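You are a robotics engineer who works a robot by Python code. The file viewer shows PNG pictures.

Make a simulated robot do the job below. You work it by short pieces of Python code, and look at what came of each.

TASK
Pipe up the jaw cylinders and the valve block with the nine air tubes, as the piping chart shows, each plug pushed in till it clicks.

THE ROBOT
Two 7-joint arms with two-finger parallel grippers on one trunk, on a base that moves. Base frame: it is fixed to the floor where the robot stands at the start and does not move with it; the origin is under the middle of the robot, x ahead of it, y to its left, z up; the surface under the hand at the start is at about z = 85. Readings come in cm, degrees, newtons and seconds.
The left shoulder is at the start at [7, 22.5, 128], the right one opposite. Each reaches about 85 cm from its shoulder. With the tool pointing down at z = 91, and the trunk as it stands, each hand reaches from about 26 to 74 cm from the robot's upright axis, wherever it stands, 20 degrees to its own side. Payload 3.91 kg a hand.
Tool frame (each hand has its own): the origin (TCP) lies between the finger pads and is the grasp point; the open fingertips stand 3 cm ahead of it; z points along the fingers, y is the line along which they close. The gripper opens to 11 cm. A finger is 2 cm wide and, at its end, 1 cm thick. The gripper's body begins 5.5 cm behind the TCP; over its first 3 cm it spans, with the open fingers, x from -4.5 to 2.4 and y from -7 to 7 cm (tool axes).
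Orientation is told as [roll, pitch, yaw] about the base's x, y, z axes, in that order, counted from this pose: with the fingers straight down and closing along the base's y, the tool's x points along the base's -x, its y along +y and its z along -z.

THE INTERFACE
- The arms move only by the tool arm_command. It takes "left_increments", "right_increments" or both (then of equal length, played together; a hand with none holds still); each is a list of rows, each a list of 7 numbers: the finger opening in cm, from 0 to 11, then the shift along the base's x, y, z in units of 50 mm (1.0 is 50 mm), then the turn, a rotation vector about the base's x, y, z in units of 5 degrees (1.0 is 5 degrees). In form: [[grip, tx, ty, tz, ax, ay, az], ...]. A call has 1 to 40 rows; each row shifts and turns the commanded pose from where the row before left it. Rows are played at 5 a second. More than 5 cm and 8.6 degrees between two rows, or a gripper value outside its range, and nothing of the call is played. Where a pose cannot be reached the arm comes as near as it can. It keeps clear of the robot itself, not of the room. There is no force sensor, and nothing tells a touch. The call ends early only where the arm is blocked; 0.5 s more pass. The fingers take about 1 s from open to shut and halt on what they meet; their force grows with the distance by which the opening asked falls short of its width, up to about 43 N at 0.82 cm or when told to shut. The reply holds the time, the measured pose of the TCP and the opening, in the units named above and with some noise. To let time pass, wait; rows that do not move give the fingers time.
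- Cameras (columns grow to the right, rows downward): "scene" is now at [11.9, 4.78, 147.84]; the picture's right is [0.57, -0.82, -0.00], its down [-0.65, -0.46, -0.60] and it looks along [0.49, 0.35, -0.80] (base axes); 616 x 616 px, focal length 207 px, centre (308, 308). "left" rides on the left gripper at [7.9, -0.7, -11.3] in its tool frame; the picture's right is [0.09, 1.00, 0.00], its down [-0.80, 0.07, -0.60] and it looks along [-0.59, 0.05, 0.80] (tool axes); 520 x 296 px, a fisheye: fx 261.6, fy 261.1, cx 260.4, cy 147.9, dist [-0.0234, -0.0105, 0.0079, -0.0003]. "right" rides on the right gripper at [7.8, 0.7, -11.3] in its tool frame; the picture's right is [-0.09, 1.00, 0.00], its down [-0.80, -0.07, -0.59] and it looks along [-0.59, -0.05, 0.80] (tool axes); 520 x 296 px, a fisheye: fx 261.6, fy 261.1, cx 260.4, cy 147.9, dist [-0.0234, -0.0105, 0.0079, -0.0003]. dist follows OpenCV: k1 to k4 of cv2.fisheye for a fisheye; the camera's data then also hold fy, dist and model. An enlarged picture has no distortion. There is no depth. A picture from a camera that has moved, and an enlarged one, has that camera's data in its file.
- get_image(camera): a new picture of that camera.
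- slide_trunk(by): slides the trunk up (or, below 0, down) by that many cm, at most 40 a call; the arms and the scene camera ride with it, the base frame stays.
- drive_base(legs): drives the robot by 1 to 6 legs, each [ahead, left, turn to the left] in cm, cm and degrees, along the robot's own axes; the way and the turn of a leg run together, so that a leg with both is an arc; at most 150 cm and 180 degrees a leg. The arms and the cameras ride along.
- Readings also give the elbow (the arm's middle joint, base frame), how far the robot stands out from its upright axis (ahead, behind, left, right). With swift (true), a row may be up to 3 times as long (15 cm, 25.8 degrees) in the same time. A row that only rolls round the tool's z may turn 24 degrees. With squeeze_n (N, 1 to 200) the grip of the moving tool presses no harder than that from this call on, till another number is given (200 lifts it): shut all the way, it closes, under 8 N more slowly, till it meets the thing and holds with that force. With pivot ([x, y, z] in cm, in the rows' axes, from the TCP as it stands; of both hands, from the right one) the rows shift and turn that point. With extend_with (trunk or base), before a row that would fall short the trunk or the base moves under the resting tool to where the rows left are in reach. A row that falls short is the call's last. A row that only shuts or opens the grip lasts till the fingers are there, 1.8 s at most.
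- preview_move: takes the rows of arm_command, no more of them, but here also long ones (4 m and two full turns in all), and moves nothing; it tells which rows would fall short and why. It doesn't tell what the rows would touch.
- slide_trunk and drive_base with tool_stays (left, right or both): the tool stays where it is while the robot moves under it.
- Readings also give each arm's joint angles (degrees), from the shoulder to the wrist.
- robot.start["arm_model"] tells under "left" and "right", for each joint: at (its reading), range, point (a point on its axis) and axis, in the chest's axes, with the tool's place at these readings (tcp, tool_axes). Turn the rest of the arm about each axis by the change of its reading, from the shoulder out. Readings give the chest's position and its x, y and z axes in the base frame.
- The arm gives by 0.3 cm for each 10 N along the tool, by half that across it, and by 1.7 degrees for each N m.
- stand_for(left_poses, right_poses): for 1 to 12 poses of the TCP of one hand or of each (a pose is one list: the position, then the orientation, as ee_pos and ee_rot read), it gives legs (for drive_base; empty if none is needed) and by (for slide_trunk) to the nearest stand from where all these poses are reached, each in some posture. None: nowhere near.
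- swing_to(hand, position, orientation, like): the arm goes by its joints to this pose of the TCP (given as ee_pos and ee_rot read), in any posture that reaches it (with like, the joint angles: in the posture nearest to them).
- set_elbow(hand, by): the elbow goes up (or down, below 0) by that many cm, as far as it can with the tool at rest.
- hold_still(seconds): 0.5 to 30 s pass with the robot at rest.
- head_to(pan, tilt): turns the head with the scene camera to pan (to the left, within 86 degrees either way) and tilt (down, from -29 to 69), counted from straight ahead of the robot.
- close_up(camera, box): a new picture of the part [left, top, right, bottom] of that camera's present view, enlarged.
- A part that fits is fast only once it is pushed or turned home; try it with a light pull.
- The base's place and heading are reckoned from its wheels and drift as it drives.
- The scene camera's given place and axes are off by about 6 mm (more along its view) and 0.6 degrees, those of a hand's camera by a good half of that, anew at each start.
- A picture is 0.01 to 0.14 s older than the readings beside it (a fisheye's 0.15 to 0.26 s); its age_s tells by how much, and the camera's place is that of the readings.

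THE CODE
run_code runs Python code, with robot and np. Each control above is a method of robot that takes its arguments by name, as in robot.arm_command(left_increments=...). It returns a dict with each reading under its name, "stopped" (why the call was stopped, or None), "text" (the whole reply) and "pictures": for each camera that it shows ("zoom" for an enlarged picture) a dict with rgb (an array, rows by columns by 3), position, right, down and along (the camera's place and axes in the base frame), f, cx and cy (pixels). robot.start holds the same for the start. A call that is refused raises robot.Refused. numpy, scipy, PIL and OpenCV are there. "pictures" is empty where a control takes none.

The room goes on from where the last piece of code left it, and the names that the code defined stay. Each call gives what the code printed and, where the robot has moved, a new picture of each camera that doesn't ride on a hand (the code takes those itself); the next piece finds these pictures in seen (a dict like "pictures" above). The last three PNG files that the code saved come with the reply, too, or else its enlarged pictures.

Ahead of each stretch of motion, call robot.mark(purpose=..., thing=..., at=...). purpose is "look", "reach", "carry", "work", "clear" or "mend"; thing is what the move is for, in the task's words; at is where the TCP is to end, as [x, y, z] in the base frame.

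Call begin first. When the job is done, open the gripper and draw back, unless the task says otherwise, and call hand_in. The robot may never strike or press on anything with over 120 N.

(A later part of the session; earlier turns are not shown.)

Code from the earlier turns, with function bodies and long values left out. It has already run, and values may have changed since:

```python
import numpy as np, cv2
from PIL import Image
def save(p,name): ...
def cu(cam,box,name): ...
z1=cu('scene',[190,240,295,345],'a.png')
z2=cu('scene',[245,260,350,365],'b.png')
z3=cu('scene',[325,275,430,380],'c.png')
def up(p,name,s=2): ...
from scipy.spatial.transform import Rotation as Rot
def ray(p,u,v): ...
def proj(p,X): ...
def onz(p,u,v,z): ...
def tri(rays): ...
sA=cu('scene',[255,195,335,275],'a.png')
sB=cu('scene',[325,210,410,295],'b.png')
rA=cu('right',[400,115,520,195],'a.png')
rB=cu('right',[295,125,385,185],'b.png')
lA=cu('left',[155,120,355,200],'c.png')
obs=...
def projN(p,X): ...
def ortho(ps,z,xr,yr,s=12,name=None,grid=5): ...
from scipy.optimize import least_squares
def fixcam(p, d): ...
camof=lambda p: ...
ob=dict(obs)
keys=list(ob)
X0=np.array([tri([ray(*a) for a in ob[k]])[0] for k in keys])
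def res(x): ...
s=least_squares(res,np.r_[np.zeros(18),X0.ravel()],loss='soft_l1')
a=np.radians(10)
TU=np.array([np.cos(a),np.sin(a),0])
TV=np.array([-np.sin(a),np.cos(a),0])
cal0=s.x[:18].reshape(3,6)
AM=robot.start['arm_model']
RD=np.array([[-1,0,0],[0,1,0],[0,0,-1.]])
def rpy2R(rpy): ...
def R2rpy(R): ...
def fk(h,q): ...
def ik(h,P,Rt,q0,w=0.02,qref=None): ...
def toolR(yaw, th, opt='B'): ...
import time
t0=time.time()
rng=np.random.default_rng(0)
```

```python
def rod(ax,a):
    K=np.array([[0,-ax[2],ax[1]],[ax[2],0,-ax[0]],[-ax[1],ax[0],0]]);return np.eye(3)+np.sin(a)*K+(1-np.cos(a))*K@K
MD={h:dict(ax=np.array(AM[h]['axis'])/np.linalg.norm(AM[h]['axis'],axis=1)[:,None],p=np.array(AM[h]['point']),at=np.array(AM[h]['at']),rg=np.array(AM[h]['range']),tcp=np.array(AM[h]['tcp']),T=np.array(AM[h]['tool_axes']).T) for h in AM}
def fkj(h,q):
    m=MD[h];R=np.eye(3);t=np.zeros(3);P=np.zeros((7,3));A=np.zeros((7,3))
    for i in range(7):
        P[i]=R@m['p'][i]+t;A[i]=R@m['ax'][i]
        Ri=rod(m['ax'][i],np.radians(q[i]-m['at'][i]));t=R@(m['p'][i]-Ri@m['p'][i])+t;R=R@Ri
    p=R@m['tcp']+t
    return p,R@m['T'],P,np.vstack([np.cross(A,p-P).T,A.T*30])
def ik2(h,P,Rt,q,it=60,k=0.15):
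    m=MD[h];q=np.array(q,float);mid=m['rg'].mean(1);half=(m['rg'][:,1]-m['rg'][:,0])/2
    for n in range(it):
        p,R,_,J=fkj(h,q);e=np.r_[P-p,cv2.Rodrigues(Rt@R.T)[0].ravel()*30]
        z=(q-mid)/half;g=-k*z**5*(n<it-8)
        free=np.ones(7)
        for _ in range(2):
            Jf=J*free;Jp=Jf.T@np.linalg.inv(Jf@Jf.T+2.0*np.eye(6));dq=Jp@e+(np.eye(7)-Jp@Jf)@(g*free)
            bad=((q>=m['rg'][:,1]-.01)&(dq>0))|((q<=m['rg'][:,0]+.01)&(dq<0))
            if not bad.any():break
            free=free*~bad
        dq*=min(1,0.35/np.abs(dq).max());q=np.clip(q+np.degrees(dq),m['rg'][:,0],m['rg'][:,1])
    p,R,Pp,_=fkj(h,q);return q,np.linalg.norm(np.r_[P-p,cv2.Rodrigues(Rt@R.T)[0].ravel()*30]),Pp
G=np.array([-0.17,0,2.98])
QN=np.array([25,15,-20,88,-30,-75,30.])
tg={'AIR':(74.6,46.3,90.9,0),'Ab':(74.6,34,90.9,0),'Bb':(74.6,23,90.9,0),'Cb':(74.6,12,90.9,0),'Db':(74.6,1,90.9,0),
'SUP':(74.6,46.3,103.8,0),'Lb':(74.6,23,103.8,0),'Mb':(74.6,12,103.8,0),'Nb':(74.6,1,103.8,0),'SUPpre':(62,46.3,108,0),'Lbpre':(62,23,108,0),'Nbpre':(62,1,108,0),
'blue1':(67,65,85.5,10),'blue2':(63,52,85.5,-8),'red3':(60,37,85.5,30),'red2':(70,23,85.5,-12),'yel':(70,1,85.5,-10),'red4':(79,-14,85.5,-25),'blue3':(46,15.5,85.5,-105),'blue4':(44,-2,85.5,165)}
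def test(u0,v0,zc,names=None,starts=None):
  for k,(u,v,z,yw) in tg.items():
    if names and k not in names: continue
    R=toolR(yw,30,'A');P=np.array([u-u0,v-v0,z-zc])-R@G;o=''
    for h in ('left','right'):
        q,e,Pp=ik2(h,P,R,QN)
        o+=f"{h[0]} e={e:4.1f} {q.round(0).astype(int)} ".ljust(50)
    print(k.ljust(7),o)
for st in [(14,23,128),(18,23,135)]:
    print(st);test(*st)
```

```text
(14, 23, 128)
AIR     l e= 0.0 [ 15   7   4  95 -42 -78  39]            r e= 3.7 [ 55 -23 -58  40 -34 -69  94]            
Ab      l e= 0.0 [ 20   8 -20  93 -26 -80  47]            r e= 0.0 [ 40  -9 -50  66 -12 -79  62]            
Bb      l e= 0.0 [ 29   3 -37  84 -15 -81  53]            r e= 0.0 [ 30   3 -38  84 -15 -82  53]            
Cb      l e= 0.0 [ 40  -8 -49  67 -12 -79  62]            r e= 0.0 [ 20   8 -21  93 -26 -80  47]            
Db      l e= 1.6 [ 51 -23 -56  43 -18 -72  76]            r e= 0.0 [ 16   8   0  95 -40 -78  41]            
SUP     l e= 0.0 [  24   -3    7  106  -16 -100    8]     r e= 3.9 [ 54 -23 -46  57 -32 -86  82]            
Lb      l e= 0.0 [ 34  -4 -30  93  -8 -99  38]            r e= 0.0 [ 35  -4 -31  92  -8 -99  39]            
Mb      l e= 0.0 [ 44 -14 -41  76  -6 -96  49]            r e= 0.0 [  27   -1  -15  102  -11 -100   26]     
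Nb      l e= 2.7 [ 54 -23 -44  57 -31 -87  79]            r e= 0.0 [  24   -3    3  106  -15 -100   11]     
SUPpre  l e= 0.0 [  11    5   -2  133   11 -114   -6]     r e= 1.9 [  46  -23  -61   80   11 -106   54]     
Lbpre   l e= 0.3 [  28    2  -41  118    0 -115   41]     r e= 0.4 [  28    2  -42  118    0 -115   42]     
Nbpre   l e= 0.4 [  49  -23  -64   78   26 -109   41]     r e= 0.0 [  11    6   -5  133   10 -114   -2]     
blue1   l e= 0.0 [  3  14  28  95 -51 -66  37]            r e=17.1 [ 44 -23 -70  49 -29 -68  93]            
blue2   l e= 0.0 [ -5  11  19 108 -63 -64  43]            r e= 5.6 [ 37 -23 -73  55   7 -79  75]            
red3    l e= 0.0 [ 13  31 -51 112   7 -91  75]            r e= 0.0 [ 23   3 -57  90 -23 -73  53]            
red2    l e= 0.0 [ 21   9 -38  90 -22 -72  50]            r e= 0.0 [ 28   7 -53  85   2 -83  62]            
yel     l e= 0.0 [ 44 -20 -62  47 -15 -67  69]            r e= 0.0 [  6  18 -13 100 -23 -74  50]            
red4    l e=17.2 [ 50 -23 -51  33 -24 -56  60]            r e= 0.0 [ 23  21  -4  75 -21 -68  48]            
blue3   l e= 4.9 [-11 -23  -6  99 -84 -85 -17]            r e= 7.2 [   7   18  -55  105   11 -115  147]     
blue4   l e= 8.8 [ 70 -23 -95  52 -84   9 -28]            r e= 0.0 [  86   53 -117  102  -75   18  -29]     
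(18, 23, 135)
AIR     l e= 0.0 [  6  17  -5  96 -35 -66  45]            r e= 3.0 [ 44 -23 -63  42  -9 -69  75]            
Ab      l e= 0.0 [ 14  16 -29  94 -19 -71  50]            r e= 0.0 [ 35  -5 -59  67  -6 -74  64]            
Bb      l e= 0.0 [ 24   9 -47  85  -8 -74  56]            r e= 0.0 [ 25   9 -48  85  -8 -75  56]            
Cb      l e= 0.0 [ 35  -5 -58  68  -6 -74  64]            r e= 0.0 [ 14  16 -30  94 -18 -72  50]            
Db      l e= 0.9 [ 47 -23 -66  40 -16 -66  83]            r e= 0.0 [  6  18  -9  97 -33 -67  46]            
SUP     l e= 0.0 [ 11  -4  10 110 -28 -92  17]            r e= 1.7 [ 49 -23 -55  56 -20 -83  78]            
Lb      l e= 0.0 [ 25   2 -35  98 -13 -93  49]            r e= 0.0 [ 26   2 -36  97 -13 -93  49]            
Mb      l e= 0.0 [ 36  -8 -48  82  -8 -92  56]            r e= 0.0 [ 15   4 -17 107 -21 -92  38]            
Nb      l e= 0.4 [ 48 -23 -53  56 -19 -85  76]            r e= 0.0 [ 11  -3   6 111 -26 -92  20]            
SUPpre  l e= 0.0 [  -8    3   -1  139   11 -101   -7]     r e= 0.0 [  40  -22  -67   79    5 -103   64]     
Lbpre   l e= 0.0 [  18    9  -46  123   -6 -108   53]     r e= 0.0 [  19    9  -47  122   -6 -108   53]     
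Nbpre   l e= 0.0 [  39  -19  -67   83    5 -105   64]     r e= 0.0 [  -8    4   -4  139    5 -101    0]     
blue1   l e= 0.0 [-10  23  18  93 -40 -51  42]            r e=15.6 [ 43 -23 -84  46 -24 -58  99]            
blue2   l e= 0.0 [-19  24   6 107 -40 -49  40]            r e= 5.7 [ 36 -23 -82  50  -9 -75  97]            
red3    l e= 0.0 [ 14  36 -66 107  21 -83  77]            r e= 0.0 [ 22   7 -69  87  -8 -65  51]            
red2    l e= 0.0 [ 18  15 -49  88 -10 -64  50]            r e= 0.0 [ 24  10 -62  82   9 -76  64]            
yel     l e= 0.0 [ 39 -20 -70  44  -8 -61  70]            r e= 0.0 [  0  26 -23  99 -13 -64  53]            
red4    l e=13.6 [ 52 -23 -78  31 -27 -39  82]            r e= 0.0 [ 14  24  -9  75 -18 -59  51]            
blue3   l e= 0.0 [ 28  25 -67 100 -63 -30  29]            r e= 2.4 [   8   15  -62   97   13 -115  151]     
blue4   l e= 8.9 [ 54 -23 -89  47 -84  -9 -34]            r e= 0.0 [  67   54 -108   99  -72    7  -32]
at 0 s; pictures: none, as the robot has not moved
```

```python
tg['yel']=(70.3,5.3,85.5,-10);tg['red4b']=(81,-9.8,85.5,-25);tg['Cr']=(74.6,16.4,90.9,0);tg['Kr']=(74.6,38.5,103.8,0)
for st in [(9,23,128),(11,23,131)]:
    print(st);test(*st)
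print(robot.stand_for(left_poses=[[63,55,93.5,0,-30,10],[68,30,106.5,0,-30,10]],right_poses=[[72,14,93.5,0,-30,10],[78,1,88,0,-30,-15]]))
print(R2rpy(toolR(10,30,'A')))
```

```text
(9, 23, 128)
AIR     l e= 0.0 [ 25  10  -1  82 -40 -74  41]            r e= 6.2 [ 61 -23 -58  31 -37 -61  94]            
Ab      l e= 0.0 [ 29   7 -21  81 -28 -76  48]            r e= 0.0 [ 49 -13 -47  50 -18 -71  65]            
Bb      l e= 0.0 [ 37   0 -36  71 -19 -76  54]            r e= 0.0 [ 38   0 -36  70 -18 -76  54]            
Cb      l e= 0.0 [ 49 -12 -47  51 -18 -72  65]            r e= 0.0 [ 29   7 -21  81 -27 -76  48]            
Db      l e= 4.7 [ 52 -23 -49  39 -10 -70  64]            r e= 0.0 [ 25  10  -4  83 -38 -74  42]            
SUP     l e= 0.0 [ 33  -2   9  92 -29 -96  20]            r e= 5.7 [ 65 -23 -44  42 -47 -75  95]            
Lb      l e= 0.0 [ 41  -7 -25  80 -17 -94  43]            r e= 0.0 [ 42  -7 -26  79 -16 -93  43]            
Mb      l e= 0.0 [ 52 -16 -35  62 -18 -89  56]            r e= 0.0 [ 35  -3 -11  89 -22 -95  33]            
Nb      l e= 4.4 [ 67 -23 -43  40 -48 -75  95]            r e= 0.0 [ 33  -2   6  93 -27 -96  21]            
SUPpre  l e= 0.0 [  18    2    0  123    6 -111   -5]     r e= 3.0 [  47  -23  -55   75    1 -101   57]     
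Lbpre   l e= 0.0 [  32    0  -38  109    4 -111   34]     r e= 0.0 [  33   -1  -39  109    4 -111   35]     
Nbpre   l e= 1.6 [  48  -23  -54   75    5 -102   52]     r e= 0.0 [  18    3   -4  123    6 -111   -1]     
blue1   l e= 0.0 [ 11  18  20  85 -45 -64  36]            r e=19.7 [ 41 -23 -61  47 -14 -70  73]            
blue2   l e= 0.0 [  3  10  16  99 -57 -66  37]            r e= 7.5 [ 41 -23 -67  50  -8 -77  84]            
red3    l e= 0.0 [ 16  25 -46 103   8 -89  68]            r e= 0.0 [ 28   0 -52  81 -28 -69  53]            
red2    l e= 0.0 [ 28   6 -37  78 -25 -68  50]            r e= 0.0 [ 33   3 -48  73  -2 -78  61]            
yel     l e= 0.0 [ 48 -17 -56  43 -18 -62  66]            r e= 0.0 [ 18  15 -22  88 -18 -73  50]            
red4    l e=17.3 [ 60 -23 -66  25 -34 -39  77]            r e= 0.0 [ 34  19  -9  60 -18 -64  45]            
blue3   l e= 5.0 [  1 -23  -2  87 -84 -84 -17]            r e= 6.2 [   9    8  -42   96  -11 -115  155]     
blue4   l e=10.2 [ 72 -23 -96  46 -84  11 -33]            r e= 0.0 [  88   45 -120   90  -75   24  -33]     
red4b   l e=20.4 [ 55 -23 -33  24 -21 -58  47]            r e= 0.0 [ 39  16 -15  55 -14 -63  47]            
Cr      l e= 0.0 [ 44  -7 -43  61 -17 -74  60]            r e= 0.0 [ 32   5 -28  77 -23 -77  50]            
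Kr      l e= 0.0 [ 33  -3  -4  92 -24 -96  28]            r e= 0.0 [ 59 -22 -38  48 -21 -84  64]            
(11, 23, 131)
AIR     l e= 0.0 [ 20  13  -4  85 -38 -70  42]            r e= 5.6 [ 58 -23 -62  32 -34 -60  95]            
Ab      l e= 0.0 [ 25  10 -24  83 -25 -73  48]            r e= 0.0 [ 45 -11 -51  53 -15 -71  66]            
Bb      l e= 0.0 [ 34   2 -39  73 -16 -74  54]            r e= 0.0 [ 34   2 -40  73 -16 -74  55]            
Cb      l e= 0.0 [ 45 -11 -50  54 -15 -71  65]            r e= 0.0 [ 25  10 -24  83 -24 -73  48]            
Db      l e= 4.3 [ 50 -23 -53  38 -10 -68  67]            r e= 0.0 [ 20  13  -7  85 -36 -71  43]            
SUP     l e= 0.0 [ 27  -2   9  96 -31 -93  21]            r e= 4.6 [ 62 -23 -48  43 -45 -75  96]            
Lb      l e= 0.0 [ 37  -4 -28  84 -17 -92  45]            r e= 0.0 [ 37  -5 -29  83 -16 -92  46]            
Mb      l e= 0.0 [ 47 -14 -39  67 -15 -88  56]            r e= 0.0 [ 29  -1 -13  93 -23 -93  36]            
Nb      l e= 3.2 [ 62 -23 -46  43 -43 -76  93]            r e= 0.0 [ 27  -2   6  96 -29 -93  23]            
SUPpre  l e= 0.0 [  10    2    0  127    6 -107   -5]     r e= 1.9 [  46  -23  -63   73   21 -100   44]     
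Lbpre   l e= 0.0 [  27    2  -40  113    0 -109   40]     r e= 0.0 [  28    2  -41  112    0 -109   40]     
Nbpre   l e= 0.4 [  46  -23  -59   74   13 -102   49]     r e= 0.0 [  10    3   -3  127    5 -107    0]     
blue1   l e= 0.0 [  6  20  18  85 -43 -59  38]            r e=18.9 [ 40 -23 -66  45 -15 -65  77]            
blue2   l e= 0.0 [ -3  17  10 100 -51 -58  40]            r e= 7.4 [ 39 -23 -70  48  -7 -75  86]            
red3    l e= 0.0 [ 15  27 -51 103  12 -86  70]            r e= 0.0 [ 27   2 -58  81 -22 -66  53]            
red2    l e= 0.0 [ 25   8 -41  79 -20 -65  50]            r e= 0.0 [ 30   4 -52  74   1 -76  62]            
yel     l e= 0.0 [ 44 -16 -60  44 -15 -60  66]            r e= 0.0 [ 15  18 -25  89 -14 -70  51]            
red4    l e=17.1 [ 51 -23 -55  29 -21 -47  58]            r e= 0.0 [ 29  20 -10  62 -17 -61  47]            
blue3   l e= 0.0 [ 50  25 -80  95 -61 -14  40]            r e= 4.4 [   8    8  -45   94   -9 -115  156]     
blue4   l e=10.0 [ 66 -23 -93  45 -84   3 -35]            r e= 0.0 [  82   47 -116   91  -74   19  -33]     
red4b   l e=13.3 [ 58 -23 -70  25 -28 -35  73]            r e= 0.0 [ 34  17 -16  57 -14 -61  48]            
Cr      l e= 0.0 [ 40  -5 -46  63 -15 -73  60]            r e= 0.0 [ 29   7 -31  80 -20 -74  51]            
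Kr      l e= 0.0 [ 27  -1  -4  95 -26 -93  30]            r e= 0.0 [ 53 -20 -42  54 -18 -85  63]            
{'stopped': None, 'text': 'legs: [[15.0, 7.5, 0.0]]\nby: -10.0', 'legs': [[15.0, 7.5, 0.0]], 'by': -10.0, 'pictures': {}}
[  0. -30.  10.]
at 0 s; pictures: scene
```

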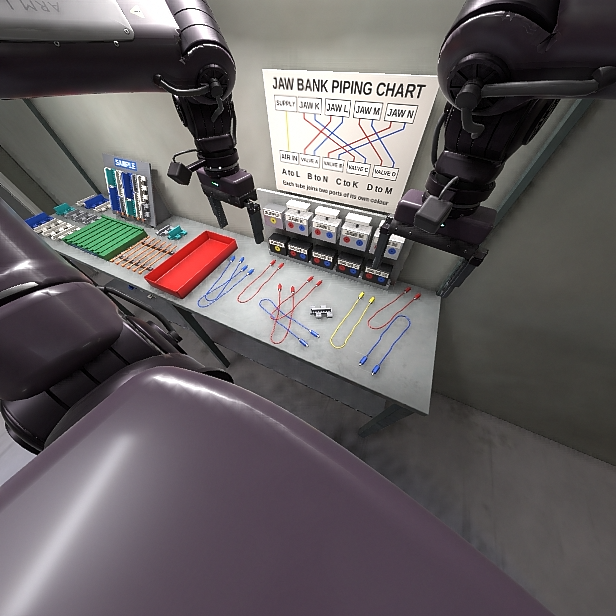

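```python
robot.mark(purpose='reach',thing='air tubes',at=[37,75,121.6])
r=robot.drive_base(legs=[[6.5,24.2,9.8]]);print(r['text'])
r=robot.head_to(pan=0,tilt=48);print(r['text'])
ST=r
```

```text
t: 2.5
left_ee_pos: [36.27, 73.61, 121.52]
left_ee_rot: [-0.2, 0.2, 9.8]
left_opening: 11.0
left_joint angles: [-2.6, 130.3, 10.0, 104.6, -84.0, 40.3, 111.5]
left_elbow: [6.37, 70.63, 147.32]
right_ee_pos: [47.02, 37.14, 123.92]
right_ee_rot: [-0.2, 0.1, 10.0]
right_opening: 10.97
right_joint angles: [135.2, 1.0, -105.4, 81.9, -83.8, 46.6, 167.0]
right_elbow: [36.1, 8.97, 148.85]
trunk travel left (down, up): [-77.5, 16.5]
robot x, y, heading: [4.62, 24.17, 9.8]
stands out: [49.0, 26.5, 53.4, 28.1]
chest position: [4.81, 25.01, 127.92]
chest axes: [[0.9855, 0.1699, -0.0038], [-0.1699, 0.9855, -0.0034], [0.0032, 0.004, 1.0]]
head pan, tilt: [35.0, 52.6]
t: 3.9
left_ee_pos: [36.34, 73.47, 121.63]
left_ee_rot: [-0.1, 0.1, 9.8]
left_opening: 11.0
left_joint angles: [-2.5, 130.2, 9.9, 104.7, -84.0, 40.2, 111.5]
left_elbow: [6.37, 70.63, 147.32]
right_ee_pos: [47.13, 36.88, 124.01]
right_ee_rot: [-0.1, 0.1, 9.9]
right_opening: 10.97
right_joint angles: [135.2, 1.0, -105.4, 81.9, -83.7, 46.5, 167.1]
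right_elbow: [36.12, 8.2, 149.09]
trunk travel left (down, up): [-77.5, 16.5]
robot x, y, heading: [4.62, 24.17, 9.8]
stands out: [49.0, 26.5, 53.2, 28.2]
chest position: [4.77, 24.89, 128.0]
chest axes: [[0.9855, 0.1696, -0.0035], [-0.1696, 0.9855, -0.0022], [0.0031, 0.0027, 1.0]]
head pan, tilt: [-0.1, 48.1]
at 4 s; pictures: scene
```

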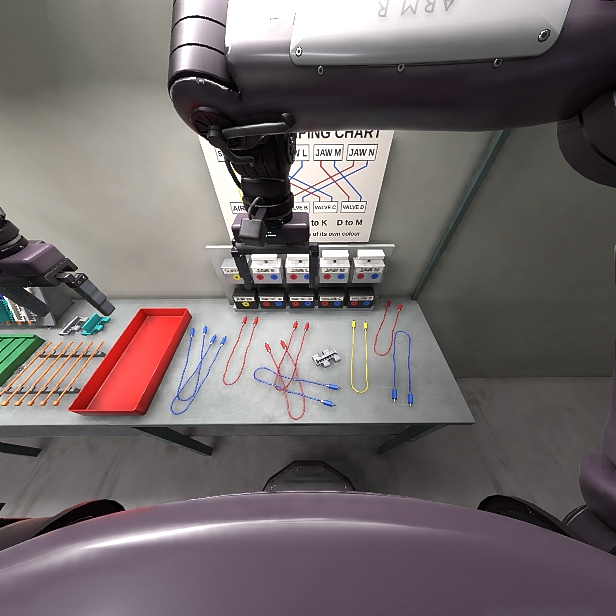

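```python
COLS=['Y','Ar','Ab','Br','Bb','Cr','Cb','Dr','Db']
COLV=np.array([46.25,38.55,33.95,27.5,22.9,16.45,11.85,5.4,0.8])
LOW=['AIR','Ar','Ab','Br','Bb','Cr','Cb','Dr','Db'];UPP=['SUP','Kr','Kb','Lr','Lb','Mr','Mb','Nr','Nb']
PORT={**{k:(0,i) for i,k in enumerate(LOW)},**{k:(1,i) for i,k in enumerate(UPP)}}
def pcol(k): return 'y' if k in('AIR','SUP') else k[-1]
# panel params: u,v,z offsets, yaw, roll, pitch, block pitch, port gap, yellow gap, row gap
PAN=np.array([76.0,22.9,90.85,10.0,0,0,11.05,4.6,7.7,12.95])
def panR(P=None):
    P=PAN if P is None else P
    return Rot.from_euler('xyz',[P[4],P[5],P[3]],degrees=True).as_matrix()
def port(k,P=None):
    P=PAN if P is None else P
    row,i=PORT[k]
    v=(P[6]+P[7]+P[8]) if i==0 else (P[6]*(1-(i-1)//2)+P[7]*(i%2))
    return P[0]*TU+P[1]*TV+np.array([0,0,P[2]])+panR(P)@np.array([0,v,row*P[9]])
CAL={'scene':cal0[0].copy(),'left':cal0[1].copy(),'right':cal0[2].copy()}
def C(p): return fixcam(p,CAL[p['cam']])
def snap(cam,box=None):
    if box is None: p=dict(robot.get_image(camera=cam)['pictures'][cam])
    else: p=dict(robot.close_up(camera=cam,box=[float(b) for b in box])['pictures']['zoom'])
    p['cam']=cam;return p
def zoomat(full,X,half=None):
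    cam=full['cam'];h,w=full['rgb'].shape[:2];uv=proj(C(full),X)
    half=half or (52 if cam=='scene' else 44)
    cx=np.clip(uv[0],half,w-half);cy=np.clip(uv[1],half,h-half)
    return snap(cam,[cx-half,cy-half,cx+half,cy+half])
def cmask(im,c):
    f=im.astype(np.float32)+4;r,g,b=f[...,0],f[...,1],f[...,2];s=r+g+b
    return {'r':(r-np.maximum(g,b))/s,'b':(b-np.maximum(r,g*0.9))/s,'y':(np.minimum(r,g)-b)/s}[c]
def rect(p,O,ex,ey,hw,hh,s):
    a=np.arange(-hw*s,hw*s+1)/s;b=np.arange(-hh*s,hh*s+1)/s
    X=O+a[None,:,None]*ex+b[:,None,None]*ey
    uv=projN(p,X).astype(np.float32)
    return cv2.remap(p['rgb'],uv[...,0],uv[...,1],cv2.INTER_LINEAR)
def findport(p,k,dbg=None):
    q=C(p);R=panR();O=port(k);s=30;hw=2.2
    uv=proj(q,O);h,w=p['rgb'].shape[:2]
    if not(5<uv[0]<w-5 and 5<uv[1]<h-5):return None
    im=rect(q,O,-R[:,1],-R[:,2],hw,hw,s);m=cv2.GaussianBlur(cmask(im,pcol(k)),(0,0),1.0)
    n=m.shape[0];yy,xx=np.mgrid[-45:46,-45:46];rr=np.hypot(xx,yy)/s
    ker=((rr>0.5)&(rr<1.0))/((rr>0.5)&(rr<1.0)).sum()-((rr>1.15)&(rr<1.45))/((rr>1.15)&(rr<1.45)).sum()
    cc=cv2.filter2D(m,-1,ker.astype(np.float32));c0=n//2;sub=cc[c0-24:c0+25,c0-24:c0+25];iy,ix=np.unravel_index(sub.argmax(),sub.shape)
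    if sub.max()<0.12:return None
    c=np.array([ix-24+c0,iy-24+c0],float);pts=[]
    for a in np.arange(0,2*np.pi,np.pi/36):
        t=np.arange(0.7,1.4,0.01)*s;xs=(c[0]+t*np.cos(a)).astype(np.float32);ys=(c[1]+t*np.sin(a)).astype(np.float32)
        pr=cv2.remap(m,xs[None],ys[None],cv2.INTER_LINEAR)[0];hi,lo=pr[:8].mean(),pr[-8:].mean()
        if hi-lo<0.12:continue
        j=np.argmax(pr<(hi+lo)/2)
        if j>0:pts.append([xs[j],ys[j]])
    if len(pts)<40:return None
    pts=np.array(pts)
    f=least_squares(lambda x:np.hypot(*(pts-x[:2]).T)-x[2],[*c,1.05*s],loss='cauchy',f_scale=0.6)
    good=(np.abs(f.fun)<1.5).sum()
    if good<45:return None
    X=O-R[:,1]*(f.x[0]-c0)/s-R[:,2]*(f.x[1]-c0)/s
    if dbg is not None:dbg.append(im)
    return proj(q,X),f.x[2]/s,good
OBS=[]
def addobs(p,keys=None,verbose=False):
    got=[]
    for k in (keys or PORT):
        f=findport(p,k)
        if f is None:continue
        q={a:b for a,b in p.items() if a!='rgb'};OBS.append((q,k,f[0]));got.append(k)
        if verbose:print(k,f[0],round(f[1],3),f[2])
    return got
S1=snap('scene');Rf=snap('right');Lf=snap('left')
for k in ('Ar','Cb'):
    z=zoomat(S1,(port(k)+[0,0,6]));print(addobs(z,verbose=True))
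save(z,'a.png');up(Rf,'b.png');up(Lf,'c.png')
```

```text
AIR [202.04 376.27] 1.291 65
Ar [323.48 375.39] 1.238 72
Ab [395.9  374.62] 1.265 72
Br [496.81 374.02] 1.241 72
Bb [569.43 373.43] 1.269 72
SUP [148.11 217.37] 1.187 69
Kr [286.75 216.45] 1.182 72
Kb [369.65 215.88] 1.201 72
Lr [484.98 215.04] 1.188 72
Lb [567.55 214.34] 1.194 49
['AIR', 'Ar', 'Ab', 'Br', 'Bb', 'SUP', 'Kr', 'Kb', 'Lr', 'Lb']
Br [ 52.63 379.5 ] 1.24 72
Bb [124.95 378.75] 1.268 72
Cr [226.21 378.18] 1.241 72
Cb [298.73 377.58] 1.269 72
Dr [399.86 377.  ] 1.243 72
Db [472.56 376.42] 1.269 72
Lr [ 40.72 220.32] 1.187 72
Lb [123.29 219.7 ] 1.195 49
Mr [239.05 218.91] 1.191 72
Mb [322.01 218.19] 1.207 72
Nr [437.51 217.3 ] 1.194 72
Nb [520.54 216.71] 1.211 72
['Br', 'Bb', 'Cr', 'Cb', 'Dr', 'Db', 'Lr', 'Lb', 'Mr', 'Mb', 'Nr', 'Nb']
at 4 s; pictures: a.png, b.png, c.png
```

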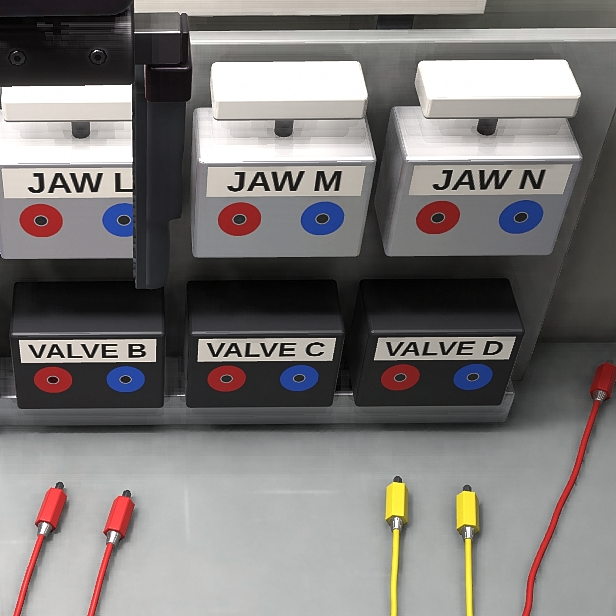

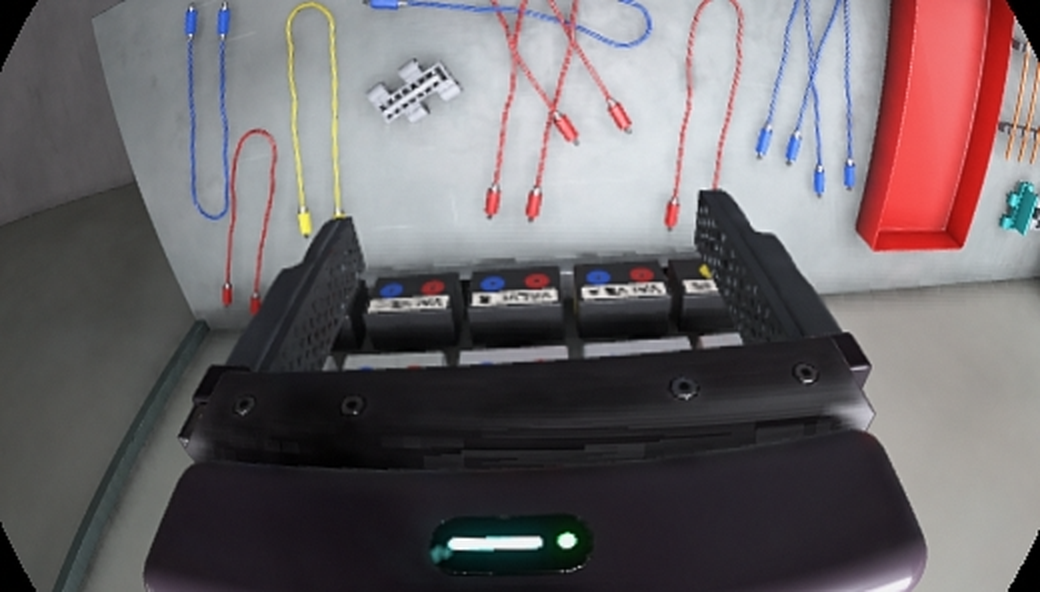

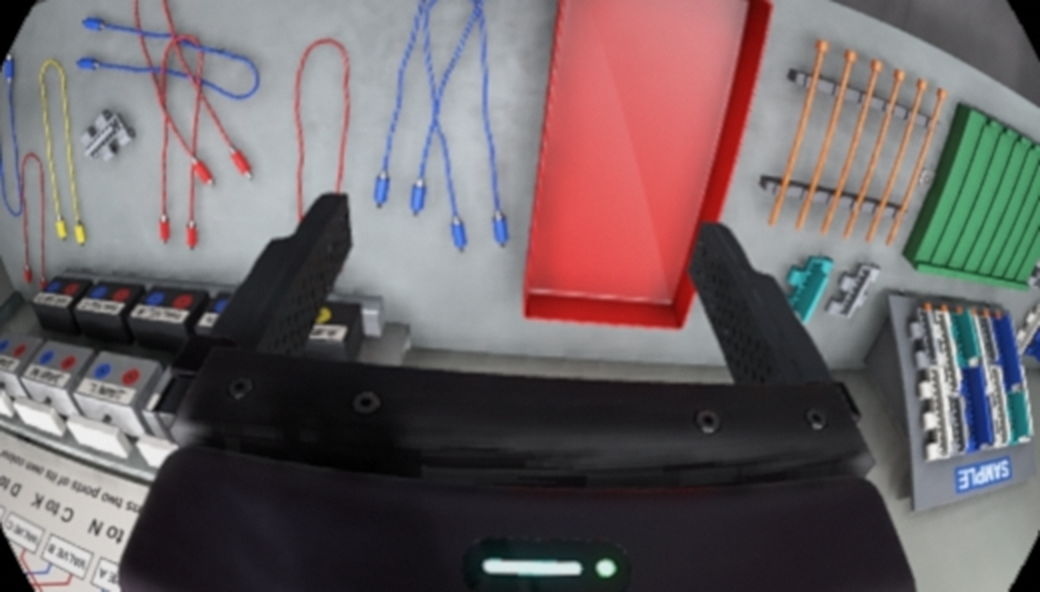

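```python
def addfull(full,keys,half=None):
    got=[]
    for k in keys:
        if k in got:continue
        uv=proj(C(full),port(k));h,w=full['rgb'].shape[:2]
        if not(8<uv[0]<w-8 and 8<uv[1]<h-8):continue
        z=zoomat(full,port(k),half);got+=addobs(z,[a for a in PORT if a not in got and a in keys])
    return got
print(addfull(Rf,LOW));print(addfull(Lf,['Db','Dr','Cb','Cr','Bb','Br','Lr','Lb','Mr','Mb','Nr']))
def bundle(verbose=True,panprior=None):
    global PAN
    groups={}
    for q,k,uv in OBS: groups.setdefault((q['cam'],)+tuple(np.round(q['position'],2)),[]).append((q,k,uv))
    gs=list(groups.values());P0=np.array([76.0,22.9,90.85,10.0,0,0,11.05,4.6,7.7,12.95]);PS=np.array([2,2,1,1,.3,.3,.2,.1,.2,.2])
    cams=['scene','left','right']
    def res(x):
        P=x[:10];D={c:x[10+6*i:16+6*i] for i,c in enumerate(cams)};PP={k:port(k,P) for k in PORT};r=[]
        for j,g in enumerate(gs):
            e=x[28+6*j:34+6*j];q0=fixcam(g[0][0],D[g[0][0]['cam']]+e)
            for q,k,uv in g:
                qq=dict(q);qq.update({a:q0[a] for a in('position','right','down','along')})
                r+=list((proj(qq,PP[k])-uv)/max(0.7,0.015*q['f']/np.linalg.norm(PP[k]-q0['position'])))
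            r+=list(e/([.04]*3+[.06]*3))
        r+=list((P-P0)/PS)+list((D['scene']-cal0[0])/[.25,.25,.4,.25,.25,.25])+list(np.r_[D['left']-cal0[1],D['right']-cal0[2]]/(([.2]*3+[.22]*3)*2))
        return np.array(r)
    x0=np.r_[PAN,CAL['scene'],CAL['left'],CAL['right'],np.zeros(6*len(gs))]
    s=least_squares(res,x0,loss='soft_l1',max_nfev=25)
    PAN=s.x[:10].copy()
    for i,c in enumerate(cams):CAL[c]=s.x[10+6*i:16+6*i].copy()
    sd=np.sqrt(np.diag(np.linalg.inv(s.jac.T@s.jac)))
    if verbose:
        print('PAN',PAN,'\n sd',sd[:10],'rms',np.sqrt(np.mean(s.fun**2)).round(2),len(gs),'views')
        for i,c in enumerate(cams):print(c,CAL[c],sd[10+6*i:16+6*i])
    return s
s=bundle()
for i in range(4):
    r=robot.get_image(camera='right');p=r['pictures']['right'];print([round(float(a),3) for a in p['position']],[round(float(a),4) for a in p['along']],list(r.keys()) if i==0 else '')
```

```text
['Ar', 'Ab', 'Br', 'Bb', 'Cr', 'Cb']
['Bb', 'Cr', 'Cb', 'Dr', 'Db', 'Lr', 'Lb', 'Mr', 'Mb', 'Nr', 'Br']
PAN [75.69 23.   90.93  9.57 -0.02 -0.09 10.98  4.59  7.68 12.96] 
 sd [0.28 0.24 0.31 0.17 0.16 0.18 0.07 0.03 0.06 0.08] rms 0.28 3 views
scene [ 0.41  0.19  0.77 -0.02 -0.06  0.58] [0.23 0.2  0.22 0.16 0.19 0.15]
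left [ 0.11  0.04 -0.02  0.06 -0.21  0.  ] [0.19 0.17 0.18 0.16 0.18 0.15]
right [ 0.02  0.   -0.14 -0.01  0.   -0.23] [0.18 0.17 0.17 0.19 0.19 0.15]
[39.27, 36.08, 135.3] [0.5903, 0.0489, -0.8057] ['stopped', 'text', 'taken', 'pictures']
[39.27, 36.08, 135.3] [0.5903, 0.0489, -0.8057] 
[39.27, 36.08, 135.3] [0.5903, 0.0489, -0.8057] 
[39.27, 36.08, 135.3] [0.5903, 0.0489, -0.8057]
at 4 s; pictures: 038_zoom.png, 039_zoom.png, 040_zoom.png
```

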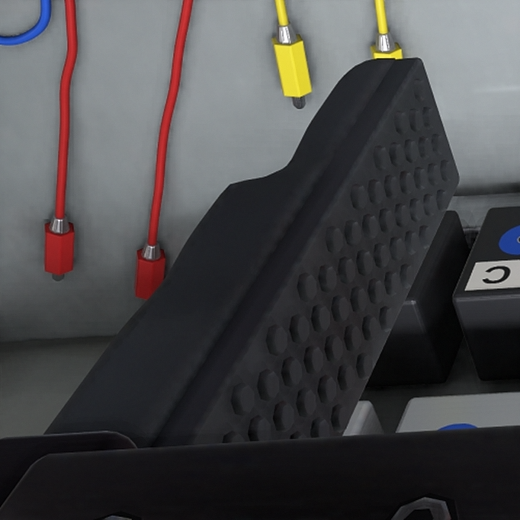

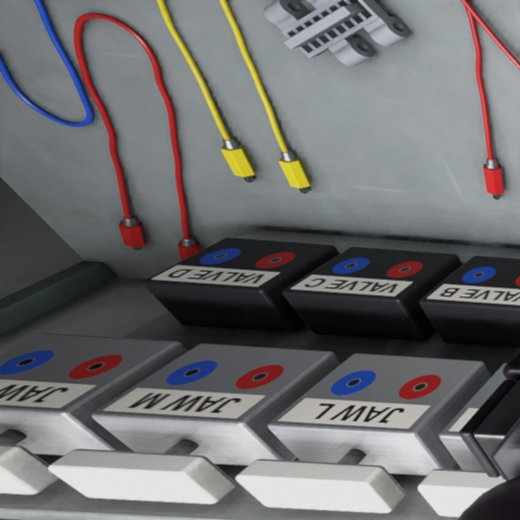

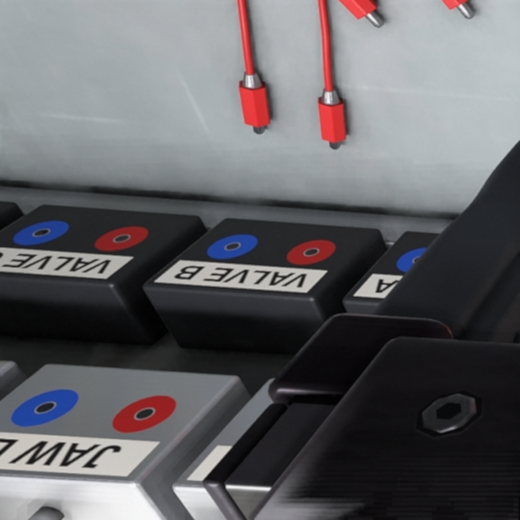

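```python
MOUNT={}
def toolpose(r,h): return np.array(r[h+'_ee_pos'],float),rpy2R(r[h+'_ee_rot'])
for h,p in(('left',Lf),('right',Rf)):
    t,R=toolpose(ST,h);A=np.stack([p['right'],p['down'],p['along']],1)
    print(h,R.T@(p['position']-t));print(np.round(R.T@A,4).T.tolist())
def draw(p,pts,col=(0,255,0),im=None,s=1,r=3):
    im=np.ascontiguousarray(p['rgb']).copy() if im is None else im
    for X in pts:
        uv=proj(C(p),X)*s+(s-1)/2
        if np.all(np.abs(uv)<5000):cv2.circle(im,(int(round(uv[0]*16)),int(round(uv[1]*16))),r*16,col,1,cv2.LINE_AA,4)
    return im
FT={}
for h,full,nm in(('left',Lf,'a.png'),('right',Rf,'b.png')):
    t,R=toolpose(ST,h);ims=[]
    for sg in(-1,1):
        z=zoomat(full,t+R@[0,sg*5.5,2.5],half=30);FT[h,sg]=z
        pts=[t+R@[x,sg*y,zz] for x in(-1,1) for y in(5.5,) for zz in(3,2,1,0)]+[t+R@[1,sg*6.5,3]]
        im=cv2.convertScaleAbs(z['rgb'],alpha=1.8);ims.append(draw(z,pts,im=im));print(h,sg,z['f'],[proj(C(z),X).round(0) for X in (pts[0],pts[4])])
    Image.fromarray(np.hstack(ims)).save(nm)
```

```text
left [  7.85  -0.69 -11.15]
[[0.087, 0.9962, -0.0001], [-0.802, 0.07, -0.5932], [-0.5911, 0.0517, 0.805]]
right [  7.9    0.54 -11.28]
[[-0.0877, 0.9962, -0.0002], [-0.8017, -0.0706, -0.5937], [-0.5913, -0.0519, 0.8048]]
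left -1 1889.5 [array([309., 347.]), array([280., 133.])]
left 1 1939.8 [array([195., 337.]), array([262., 132.])]
right -1 1939.8 [array([322., 335.]), array([258., 133.])]
right 1 1889.5 [array([211., 346.]), array([240., 136.])]
at 4 s; pictures: a.png, b.png
```

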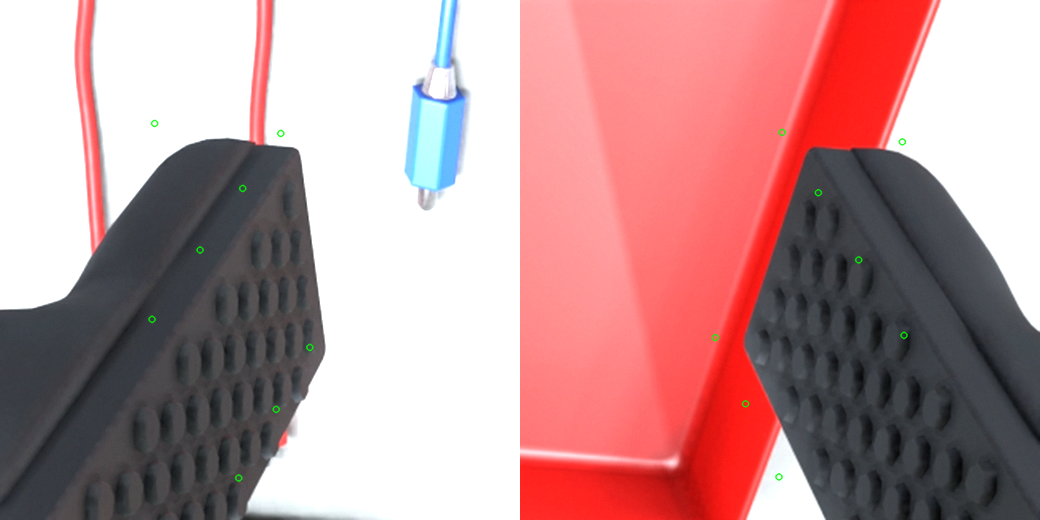

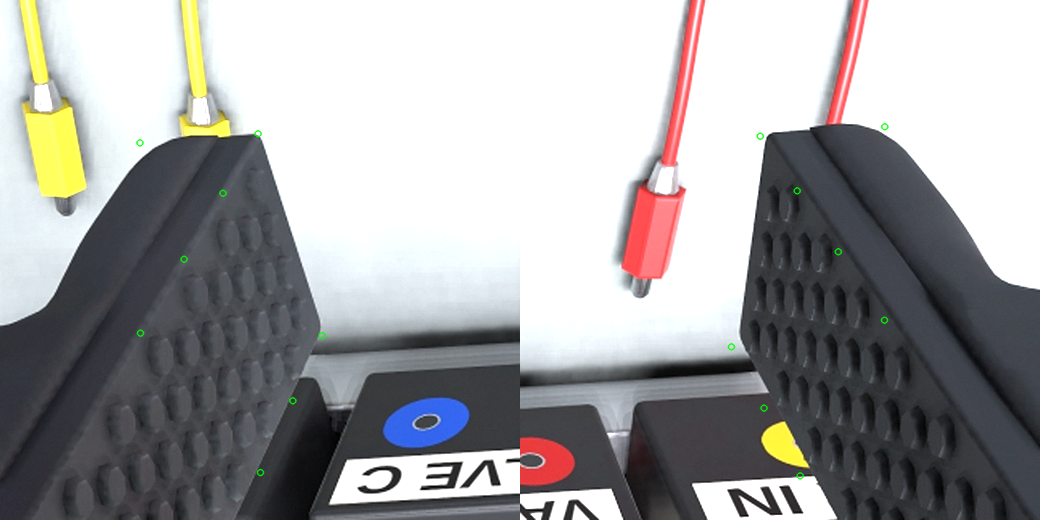

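```python
def mount(h):
    a=np.radians(-5 if h=='left' else 5);t=np.radians(36.4);Rz=rod([0,0,1],a)
    return Rz@np.array([7.88,0,-11.3]),Rz@np.array([[0,1,0],[-np.cos(t),0,-np.sin(t)],[-np.sin(t),0,np.cos(t)]]).T
def tool_of(p):
    m,Am=mount(p['cam']);A=np.stack([p['right'],p['down'],p['along']],1);U_,_,Vt=np.linalg.svd(A@Am.T);R=U_@Vt
    return np.array(p['position'])-R@m,R
def intool(p):
    q={a:b for a,b in p.items() if a!='rgb'};m,Am=mount(p['cam']);q.update(position=m,right=Am[:,0],down=Am[:,1],along=Am[:,2]);return q
FOBS=[(intool(FT['left',-1]),(1,-1),5.5,(298,149)),(intool(FT['left',-1]),(-1,-1),5.5,(325,350)),(intool(FT['left',1]),(1,1),5.5,(288,149)),(intool(FT['left',1]),(-1,1),5.5,(225,348)),
(intool(FT['right',-1]),(1,-1),5.5,(258,134)),(intool(FT['right',-1]),(-1,-1),5.5,(321,330)),(intool(FT['right',1]),(1,1),5.5,(248,132)),(intool(FT['right',1]),(-1,1),5.5,(220,333))]
FP=np.zeros(3);VN=np.array([.04]*3+[.06]*3)
def bundle(verbose=True):
    global PAN,FP
    groups={}
    for q,k,uv in OBS: groups.setdefault((q['cam'],)+tuple(np.round(q['position'],2)),[]).append((q,k,uv))
    gs=list(groups.values());P0=np.array([76.0,22.9,90.85,10.0,0,0,11.0,4.6,7.7,13.0]);PS=np.array([2,2,1,1,.3,.3,.03,.01,.03,.03])
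    cams=['scene','left','right'];KI={k:i for i,k in enumerate(PORT)}
    pk=[(np.array([KI[k] for q,k,uv in g]),np.array([[(uv[0]-q['cx'])/q['f'],(uv[1]-q['cy'])/q['f']] for q,k,uv in g]),np.array([q['f'] for q,k,uv in g])) for g in gs]
    def res(x):
        P=x[:10];D={c:x[10+6*i:16+6*i] for i,c in enumerate(cams)};PP=np.array([port(k,P) for k in PORT]);r=[]
        for j,g in enumerate(gs):
            e=x[31+6*j:37+6*j];q0=fixcam(g[0][0],D[g[0][0]['cam']]+e);ii,nn,ff=pk[j];d=PP[ii]-q0['position'];zc=d@q0['along']
            sg=np.maximum(0.7/ff,0.015/zc)
            r.append(((np.stack([d@q0['right'],d@q0['down']],1)/zc[:,None]-nn)/sg[:,None]).ravel());r.append(e/VN)
        f=x[28:31]
        for q,(sx,sy),hg,uv in FOBS:r.append((proj(fixcam(q,D[q['cam']]),[sx*(1+f[0]),sy*(hg+f[1]),3+f[2]])-uv)/(0.025*q['f']/16))
        r+=[f/[.05,.08,.04],(P-P0)/PS,(D['scene']-cal0[0])/[.25,.25,.4,.25,.25,.25],np.r_[D['left'],D['right']]/(([.2]*3+[.22]*3)*2)]
        return np.concatenate(r)
    x0=np.r_[PAN,CAL['scene'],CAL['left'],CAL['right'],FP,np.zeros(6*len(gs))]
    s=least_squares(res,x0,loss='soft_l1',max_nfev=20)
    PAN=s.x[:10].copy();FP=s.x[28:31].copy()
    for i,c in enumerate(cams):CAL[c]=s.x[10+6*i:16+6*i].copy()
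    sd=np.sqrt(np.diag(np.linalg.inv(s.jac.T@s.jac)))
    if verbose:
        print('PAN',PAN,'\n sd',sd[:10],'rms',np.sqrt(np.mean(s.fun**2)).round(2),len(gs),'views','FP',FP)
        for i,c in enumerate(cams):print(c,CAL[c],sd[10+6*i:16+6*i])
    return s
s=bundle()
def UV(u,v,z):return u*TU+v*TV+np.array([0,0,z])
def uvz(X):X=np.array(X);return np.array([X@TU,X@TV,X[2]])
def chest(r=None):
    r=r or ST;return np.array(r['chest position']),np.array(r['chest axes']).T
def ikw(h,P,R,q0):
    c,A=chest();return ik2(h,A.T@(P-c),A.T@R,q0)
def showpath(h,q0,q1,n=8):
    c,A=chest()
    for t in np.linspace(0,1,n+1):
        p,R,P,_=fkj(h,q0+(q1-q0)*t);print('  tcp',uvz(c+A@p).round(0),'z',uvz(A@R[:,2]),'elbow',uvz(c+A@P[3]).round(0),'wrist',uvz(c+A@P[5]).round(0))
for h,(u,v,z,yw) in(('right',(58,8,102,15)),('left',(54.5,34,96,40))):
    R=toolR(yw,30,'A');P=UV(u,v,z);q,e,_=ikw(h,P,R,QN);print(h,q.round(0),e);showpath(h,np.array(ST[h+'_joint angles']),q)
```

```text
PAN [75.69 22.68 90.8   9.43 -0.08 -0.08 11.01  4.6   7.7  12.99] 
 sd [0.13 0.12 0.17 0.13 0.14 0.16 0.02 0.01 0.02 0.03] rms 0.39 3 views FP [-0.04  0.04 -0.01]
scene [ 0.55  0.25  0.71 -0.04  0.07  0.64] [0.18 0.19 0.17 0.16 0.16 0.12]
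left [-0.03 -0.17  0.12 -0.01 -0.36 -0.05] [0.04 0.05 0.14 0.15 0.13 0.1 ]
right [-0.11  0.03 -0.14  0.07 -0.18 -0.09] [0.06 0.06 0.15 0.17 0.19 0.1 ]
right [  4.   0.  -9. 124.  -9. -98.  13.] 2.3092638912203256e-14
  tcp [ 52.  28. 124.] z [ 0.  0. -1.] elbow [ 37.   2. 149.] wrist [ 52.  28. 143.]
  tcp [ 50.  36. 118.] z [ 0.01  0.22 -0.98] elbow [ 42.   2. 142.] wrist [ 50.  32. 136.]
  tcp [ 46.  45. 117.] z [-0.01  0.54 -0.84] elbow [ 45.   2. 135.] wrist [ 46.  35. 133.]
  tcp [ 45.  51. 122.] z [ 0.03  0.82 -0.57] elbow [ 45.   2. 127.] wrist [ 44.  35. 132.]
  tcp [ 48.  51. 128.] z [ 0.22  0.94 -0.26] elbow [ 44.   2. 119.] wrist [ 44.  33. 133.]
  tcp [ 56.  45. 130.] z [ 0.53  0.84 -0.11] elbow [ 40.   2. 111.] wrist [ 46.  29. 132.]
  tcp [ 63.  34. 126.] z [ 0.78  0.58 -0.22] elbow [ 35.   2. 105.] wrist [ 48.  23. 130.]
  tcp [ 65.  20. 114.] z [ 0.8   0.27 -0.54] elbow [ 28.   1. 101.] wrist [ 50.  15. 125.]
  tcp [ 58.   8. 102.] z [ 0.5   0.04 -0.87] elbow [19.  1. 98.] wrist [ 49.   7. 118.]
left [  18.   24.  -45.  117.    1. -105.   75.] 4.8452554668848276e-14
  tcp [ 48.  66. 122.] z [ 0.  0. -1.] elbow [ 19.  69. 148.] wrist [ 48.  66. 141.]
  tcp [ 52.  69. 115.] z [ 0.19  0.01 -0.98] elbow [ 18.  73. 142.] wrist [ 48.  69. 134.]
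  tcp [ 56.  70. 108.] z [ 0.39  0.01 -0.92] elbow [ 17.  75. 135.] wrist [ 48.  69. 126.]
  tcp [ 59.  67. 103.] z [ 0.56  0.04 -0.83] elbow [ 18.  76. 128.] wrist [ 49.  67. 119.]
  tcp [62. 63. 99.] z [ 0.67  0.09 -0.73] elbow [ 19.  75. 121.] wrist [ 49.  62. 113.]
  tcp [63. 57. 96.] z [ 0.72  0.17 -0.68] elbow [ 20.  72. 115.] wrist [ 50.  54. 109.]
  tcp [63. 51. 95.] z [ 0.69  0.24 -0.68] elbow [ 22.  68. 109.] wrist [ 49.  46. 108.]
  tcp [60. 43. 95.] z [ 0.59  0.28 -0.76] elbow [ 24.  63. 105.] wrist [ 48.  37. 109.]
  tcp [54. 34. 96.] z [ 0.43  0.25 -0.87] elbow [ 25.  57. 102.] wrist [ 46.  29. 112.]
at 4 s; pictures: none, as the robot has not moved
```

```python
DIM=[2.6,0.8]  # length, corner radius
def plugR(yaw,pitch=0,roll=0): return Rot.from_euler('ZYX',[yaw,-pitch,roll],degrees=True).as_matrix()
def hexv(c,R,dim=None):
    L,r=dim or DIM;a=np.arange(6)*np.pi/3
    V=np.array([[s*L/2,r*np.cos(t),r*np.sin(t)] for s in(-1,1) for t in a]);return c+V@R.T
def edgepts(q,m,V,rng_px,n=80):
    uv=projN(q,V);hi=cv2.convexHull(uv.astype(np.float32),returnPoints=False).ravel();cen=uv.mean(0);out=[]
    per=sum(np.linalg.norm(uv[a]-uv[b]) for a,b in zip(hi,np.roll(hi,-1)));H,W=m.shape
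    for a,b in zip(hi,np.roll(hi,-1)):
        e=uv[b]-uv[a];l=np.linalg.norm(e)
        if l<2:continue
        nr=np.array([e[1],-e[0]])/l;nr*=np.sign(nr@(uv[a]-cen));k=max(1,int(n*l/per))
        for t in (np.arange(k)+.5)/k*.8+.1:
            s_=np.arange(-rng_px,rng_px+.1,.25);P=uv[a]+t*e+s_[:,None]*nr
            if P.min()<1 or P[:,0].max()>W-2 or P[:,1].max()>H-2:continue
            pr=cv2.remap(m,P[None,:,0].astype(np.float32),P[None,:,1].astype(np.float32),cv2.INTER_LINEAR)[0]
            g=pr[:-8]-pr[8:];j=g.argmax()
            if g[j]<0.05 or pr[-4:].mean()>0.6*pr.max():continue
            lo,hi_=max(0,j-8),min(len(g),j+9);w=np.clip(g[lo:hi_]-.4*g[j],0,None);jj=(w*np.arange(lo,hi_)).sum()/w.sum()+4
            out.append((a,b,uv[a]+t*e+(s_[0]+jj*.25)*nr))
    return out
def cdiff(im,c):
    f=im.astype(np.float32);r,g,b=f[...,0],f[...,1],f[...,2]
    d={'r':r-(g+b)/2,'b':b-(r+g)/2,'y':(r+g)/2-b}[c]
    return cv2.GaussianBlur(np.clip(d/(0.5*f.max(-1)+100),-.1,.6),(0,0),.8)
def eres(q,V,E):
    if not E:return np.zeros(0)
    uv=projN(q,V);a=np.array([e[0] for e in E]);b=np.array([e[1] for e in E]);P=np.array([e[2] for e in E])
    d=uv[b]-uv[a];d/=np.linalg.norm(d,axis=1)[:,None]
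    return (d[:,0]*(P-uv[a])[:,1]-d[:,1]*(P-uv[a])[:,0])*np.linalg.norm(V.mean(0)-q['position'])/q['f']
def coarse(q,m,x,span=1.5,dy=(0,)):
    # slide the hex's outline over the colour mask, on the plug's own level
    best=None
    for d in dy:
        uv=projN(q,hexv(x[:3],plugR(x[3]+d,x[4],x[5])));c0=proj(q,x[:3]);sc=q['f']/np.linalg.norm(x[:3]-q['position'])
        n=int(np.abs(uv-c0).max()+0.5*sc)+2;T=np.zeros((2*n+1,2*n+1),np.uint8);cv2.fillConvexPoly(T,cv2.convexHull((uv-c0+n).round().astype(np.int32)),1)
        ring=cv2.dilate(T,cv2.getStructuringElement(cv2.MORPH_ELLIPSE,(int(.7*sc)|1,)*2))-T
        cc=cv2.filter2D(m,-1,(T/T.sum()-ring/ring.sum()).astype(np.float32),borderType=cv2.BORDER_CONSTANT)
        yy,xx=np.mgrid[:m.shape[0],:m.shape[1]];cc[np.hypot(xx-c0[0],yy-c0[1])>span*sc]=-1
        iy,ix=np.unravel_index(cc.argmax(),cc.shape)
        if best is None or cc.max()>best[0]:best=(cc.max(),ix,iy,d)
    y=x.copy();y[:3]=onz(q,best[1],best[2],x[2]);y[3]+=best[3];return y
def fitplug(ps,col,x0,sd=(9,9,.02,90,.3,1),span=1.5,dy=(-10,0,10),fitdim=False,mean=None):
    qs=[C(p) if 'cam' in p and not p.get('fixed') else p for p in ps];ms=[cdiff(p['rgb'],col) for p in ps];x0=np.array(x0,float);mean=x0 if mean is None else mean
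    x=coarse(qs[0],ms[0],x0,span,dy) if span else x0.copy();x=np.r_[x,DIM];sdv=np.r_[sd,[.5,.3] if fitdim else [1e-4,1e-4]];mu=np.r_[mean,DIM]
    Vf=lambda x:hexv(x[:3],plugR(*x[3:6]),list(x[6:]))
    for w in(.4,.3,.2,.14,.12):
        Es=[edgepts(q,m,Vf(x),max(3.5,w*q['f']/np.linalg.norm(x[:3]-q['position']))) for q,m in zip(qs,ms)]
        s=least_squares(lambda x:np.concatenate([eres(q,Vf(x),E)/.03 for q,E in zip(qs,Es)]+[np.sinh(np.clip((x-mu)/sdv,-20,20))*3]),x,loss='cauchy',x_scale=[1,1,1,30,30,30,1,1]);x=s.x
    n=[len(E) for E in Es];return x,n,round(float(np.median(np.abs(s.fun[:sum(n)]))*.03),3) if sum(n) else None
def showplug(p,x,im=None):
    q=C(p) if not p.get('fixed') else p;im=np.ascontiguousarray(p['rgb']).copy() if im is None else im;R=plugR(*x[3:6])
    uv=projN(q,hexv(x[:3],R,list(x[6:8]) if len(x)>6 else None))
    cv2.polylines(im,[(cv2.convexHull(uv.astype(np.float32))*16).astype(np.int32)],True,(0,255,0),1,cv2.LINE_AA,4)
    for t in(-4,-3,-2.2,2.2):
        a=proj(q,x[:3]+R[:,0]*t);cv2.circle(im,(int(a[0]*16),int(a[1]*16)),24,(0,255,255),-1,cv2.LINE_AA,4)
    return im
def crop(im,p,X,half_cm=3.5,out=400):
    q=C(p) if not p.get('fixed') else p;c=proj(q,X);h=half_cm*q['f']/np.linalg.norm(X-q['position']);s=out/2/h
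    return cv2.warpAffine(im,np.array([[s,0,out/2-s*c[0]],[0,s,out/2-s*c[1]]]),(out,out),flags=cv2.INTER_CUBIC)
rows=[]
for nm,col,(u,v,yw) in(('red3l','r',(60.0,36.8,40)),('red2l','r',(69.8,27.5,-2)),('blue2r','b',(63.2,52.5,2))):
    X=UV(u,v,85.5);ps=[zoomat(S1,X,26),zoomat(Rf,X,26),zoomat(Lf,X,26)]
    x,n,e=fitplug(ps,col,[*X,yw,0,0],sd=(9,9,2,90,3,10),fitdim=True);print(nm,uvz(x[:3]),x[3:],n,e)
    rows.append(np.hstack([crop(showplug(p,x),p,x[:3],3,330) for p in ps]))
Image.fromarray(np.vstack(rows)).save('a.png')
```

```text
red3l [60.19 36.76 85.45] [38.02 -0.06 -0.53  2.6   0.69] [68, 69, 77] 0.015
red2l [69.5  27.51 85.41] [-4.91 -0.34  1.51  2.61  0.7 ] [67, 70, 65] 0.017
blue2r [63.23 52.74 85.43] [-0.3  -0.76  7.38  2.37  0.72] [66, 73, 67] 0.017
at 4 s; pictures: a.png
```

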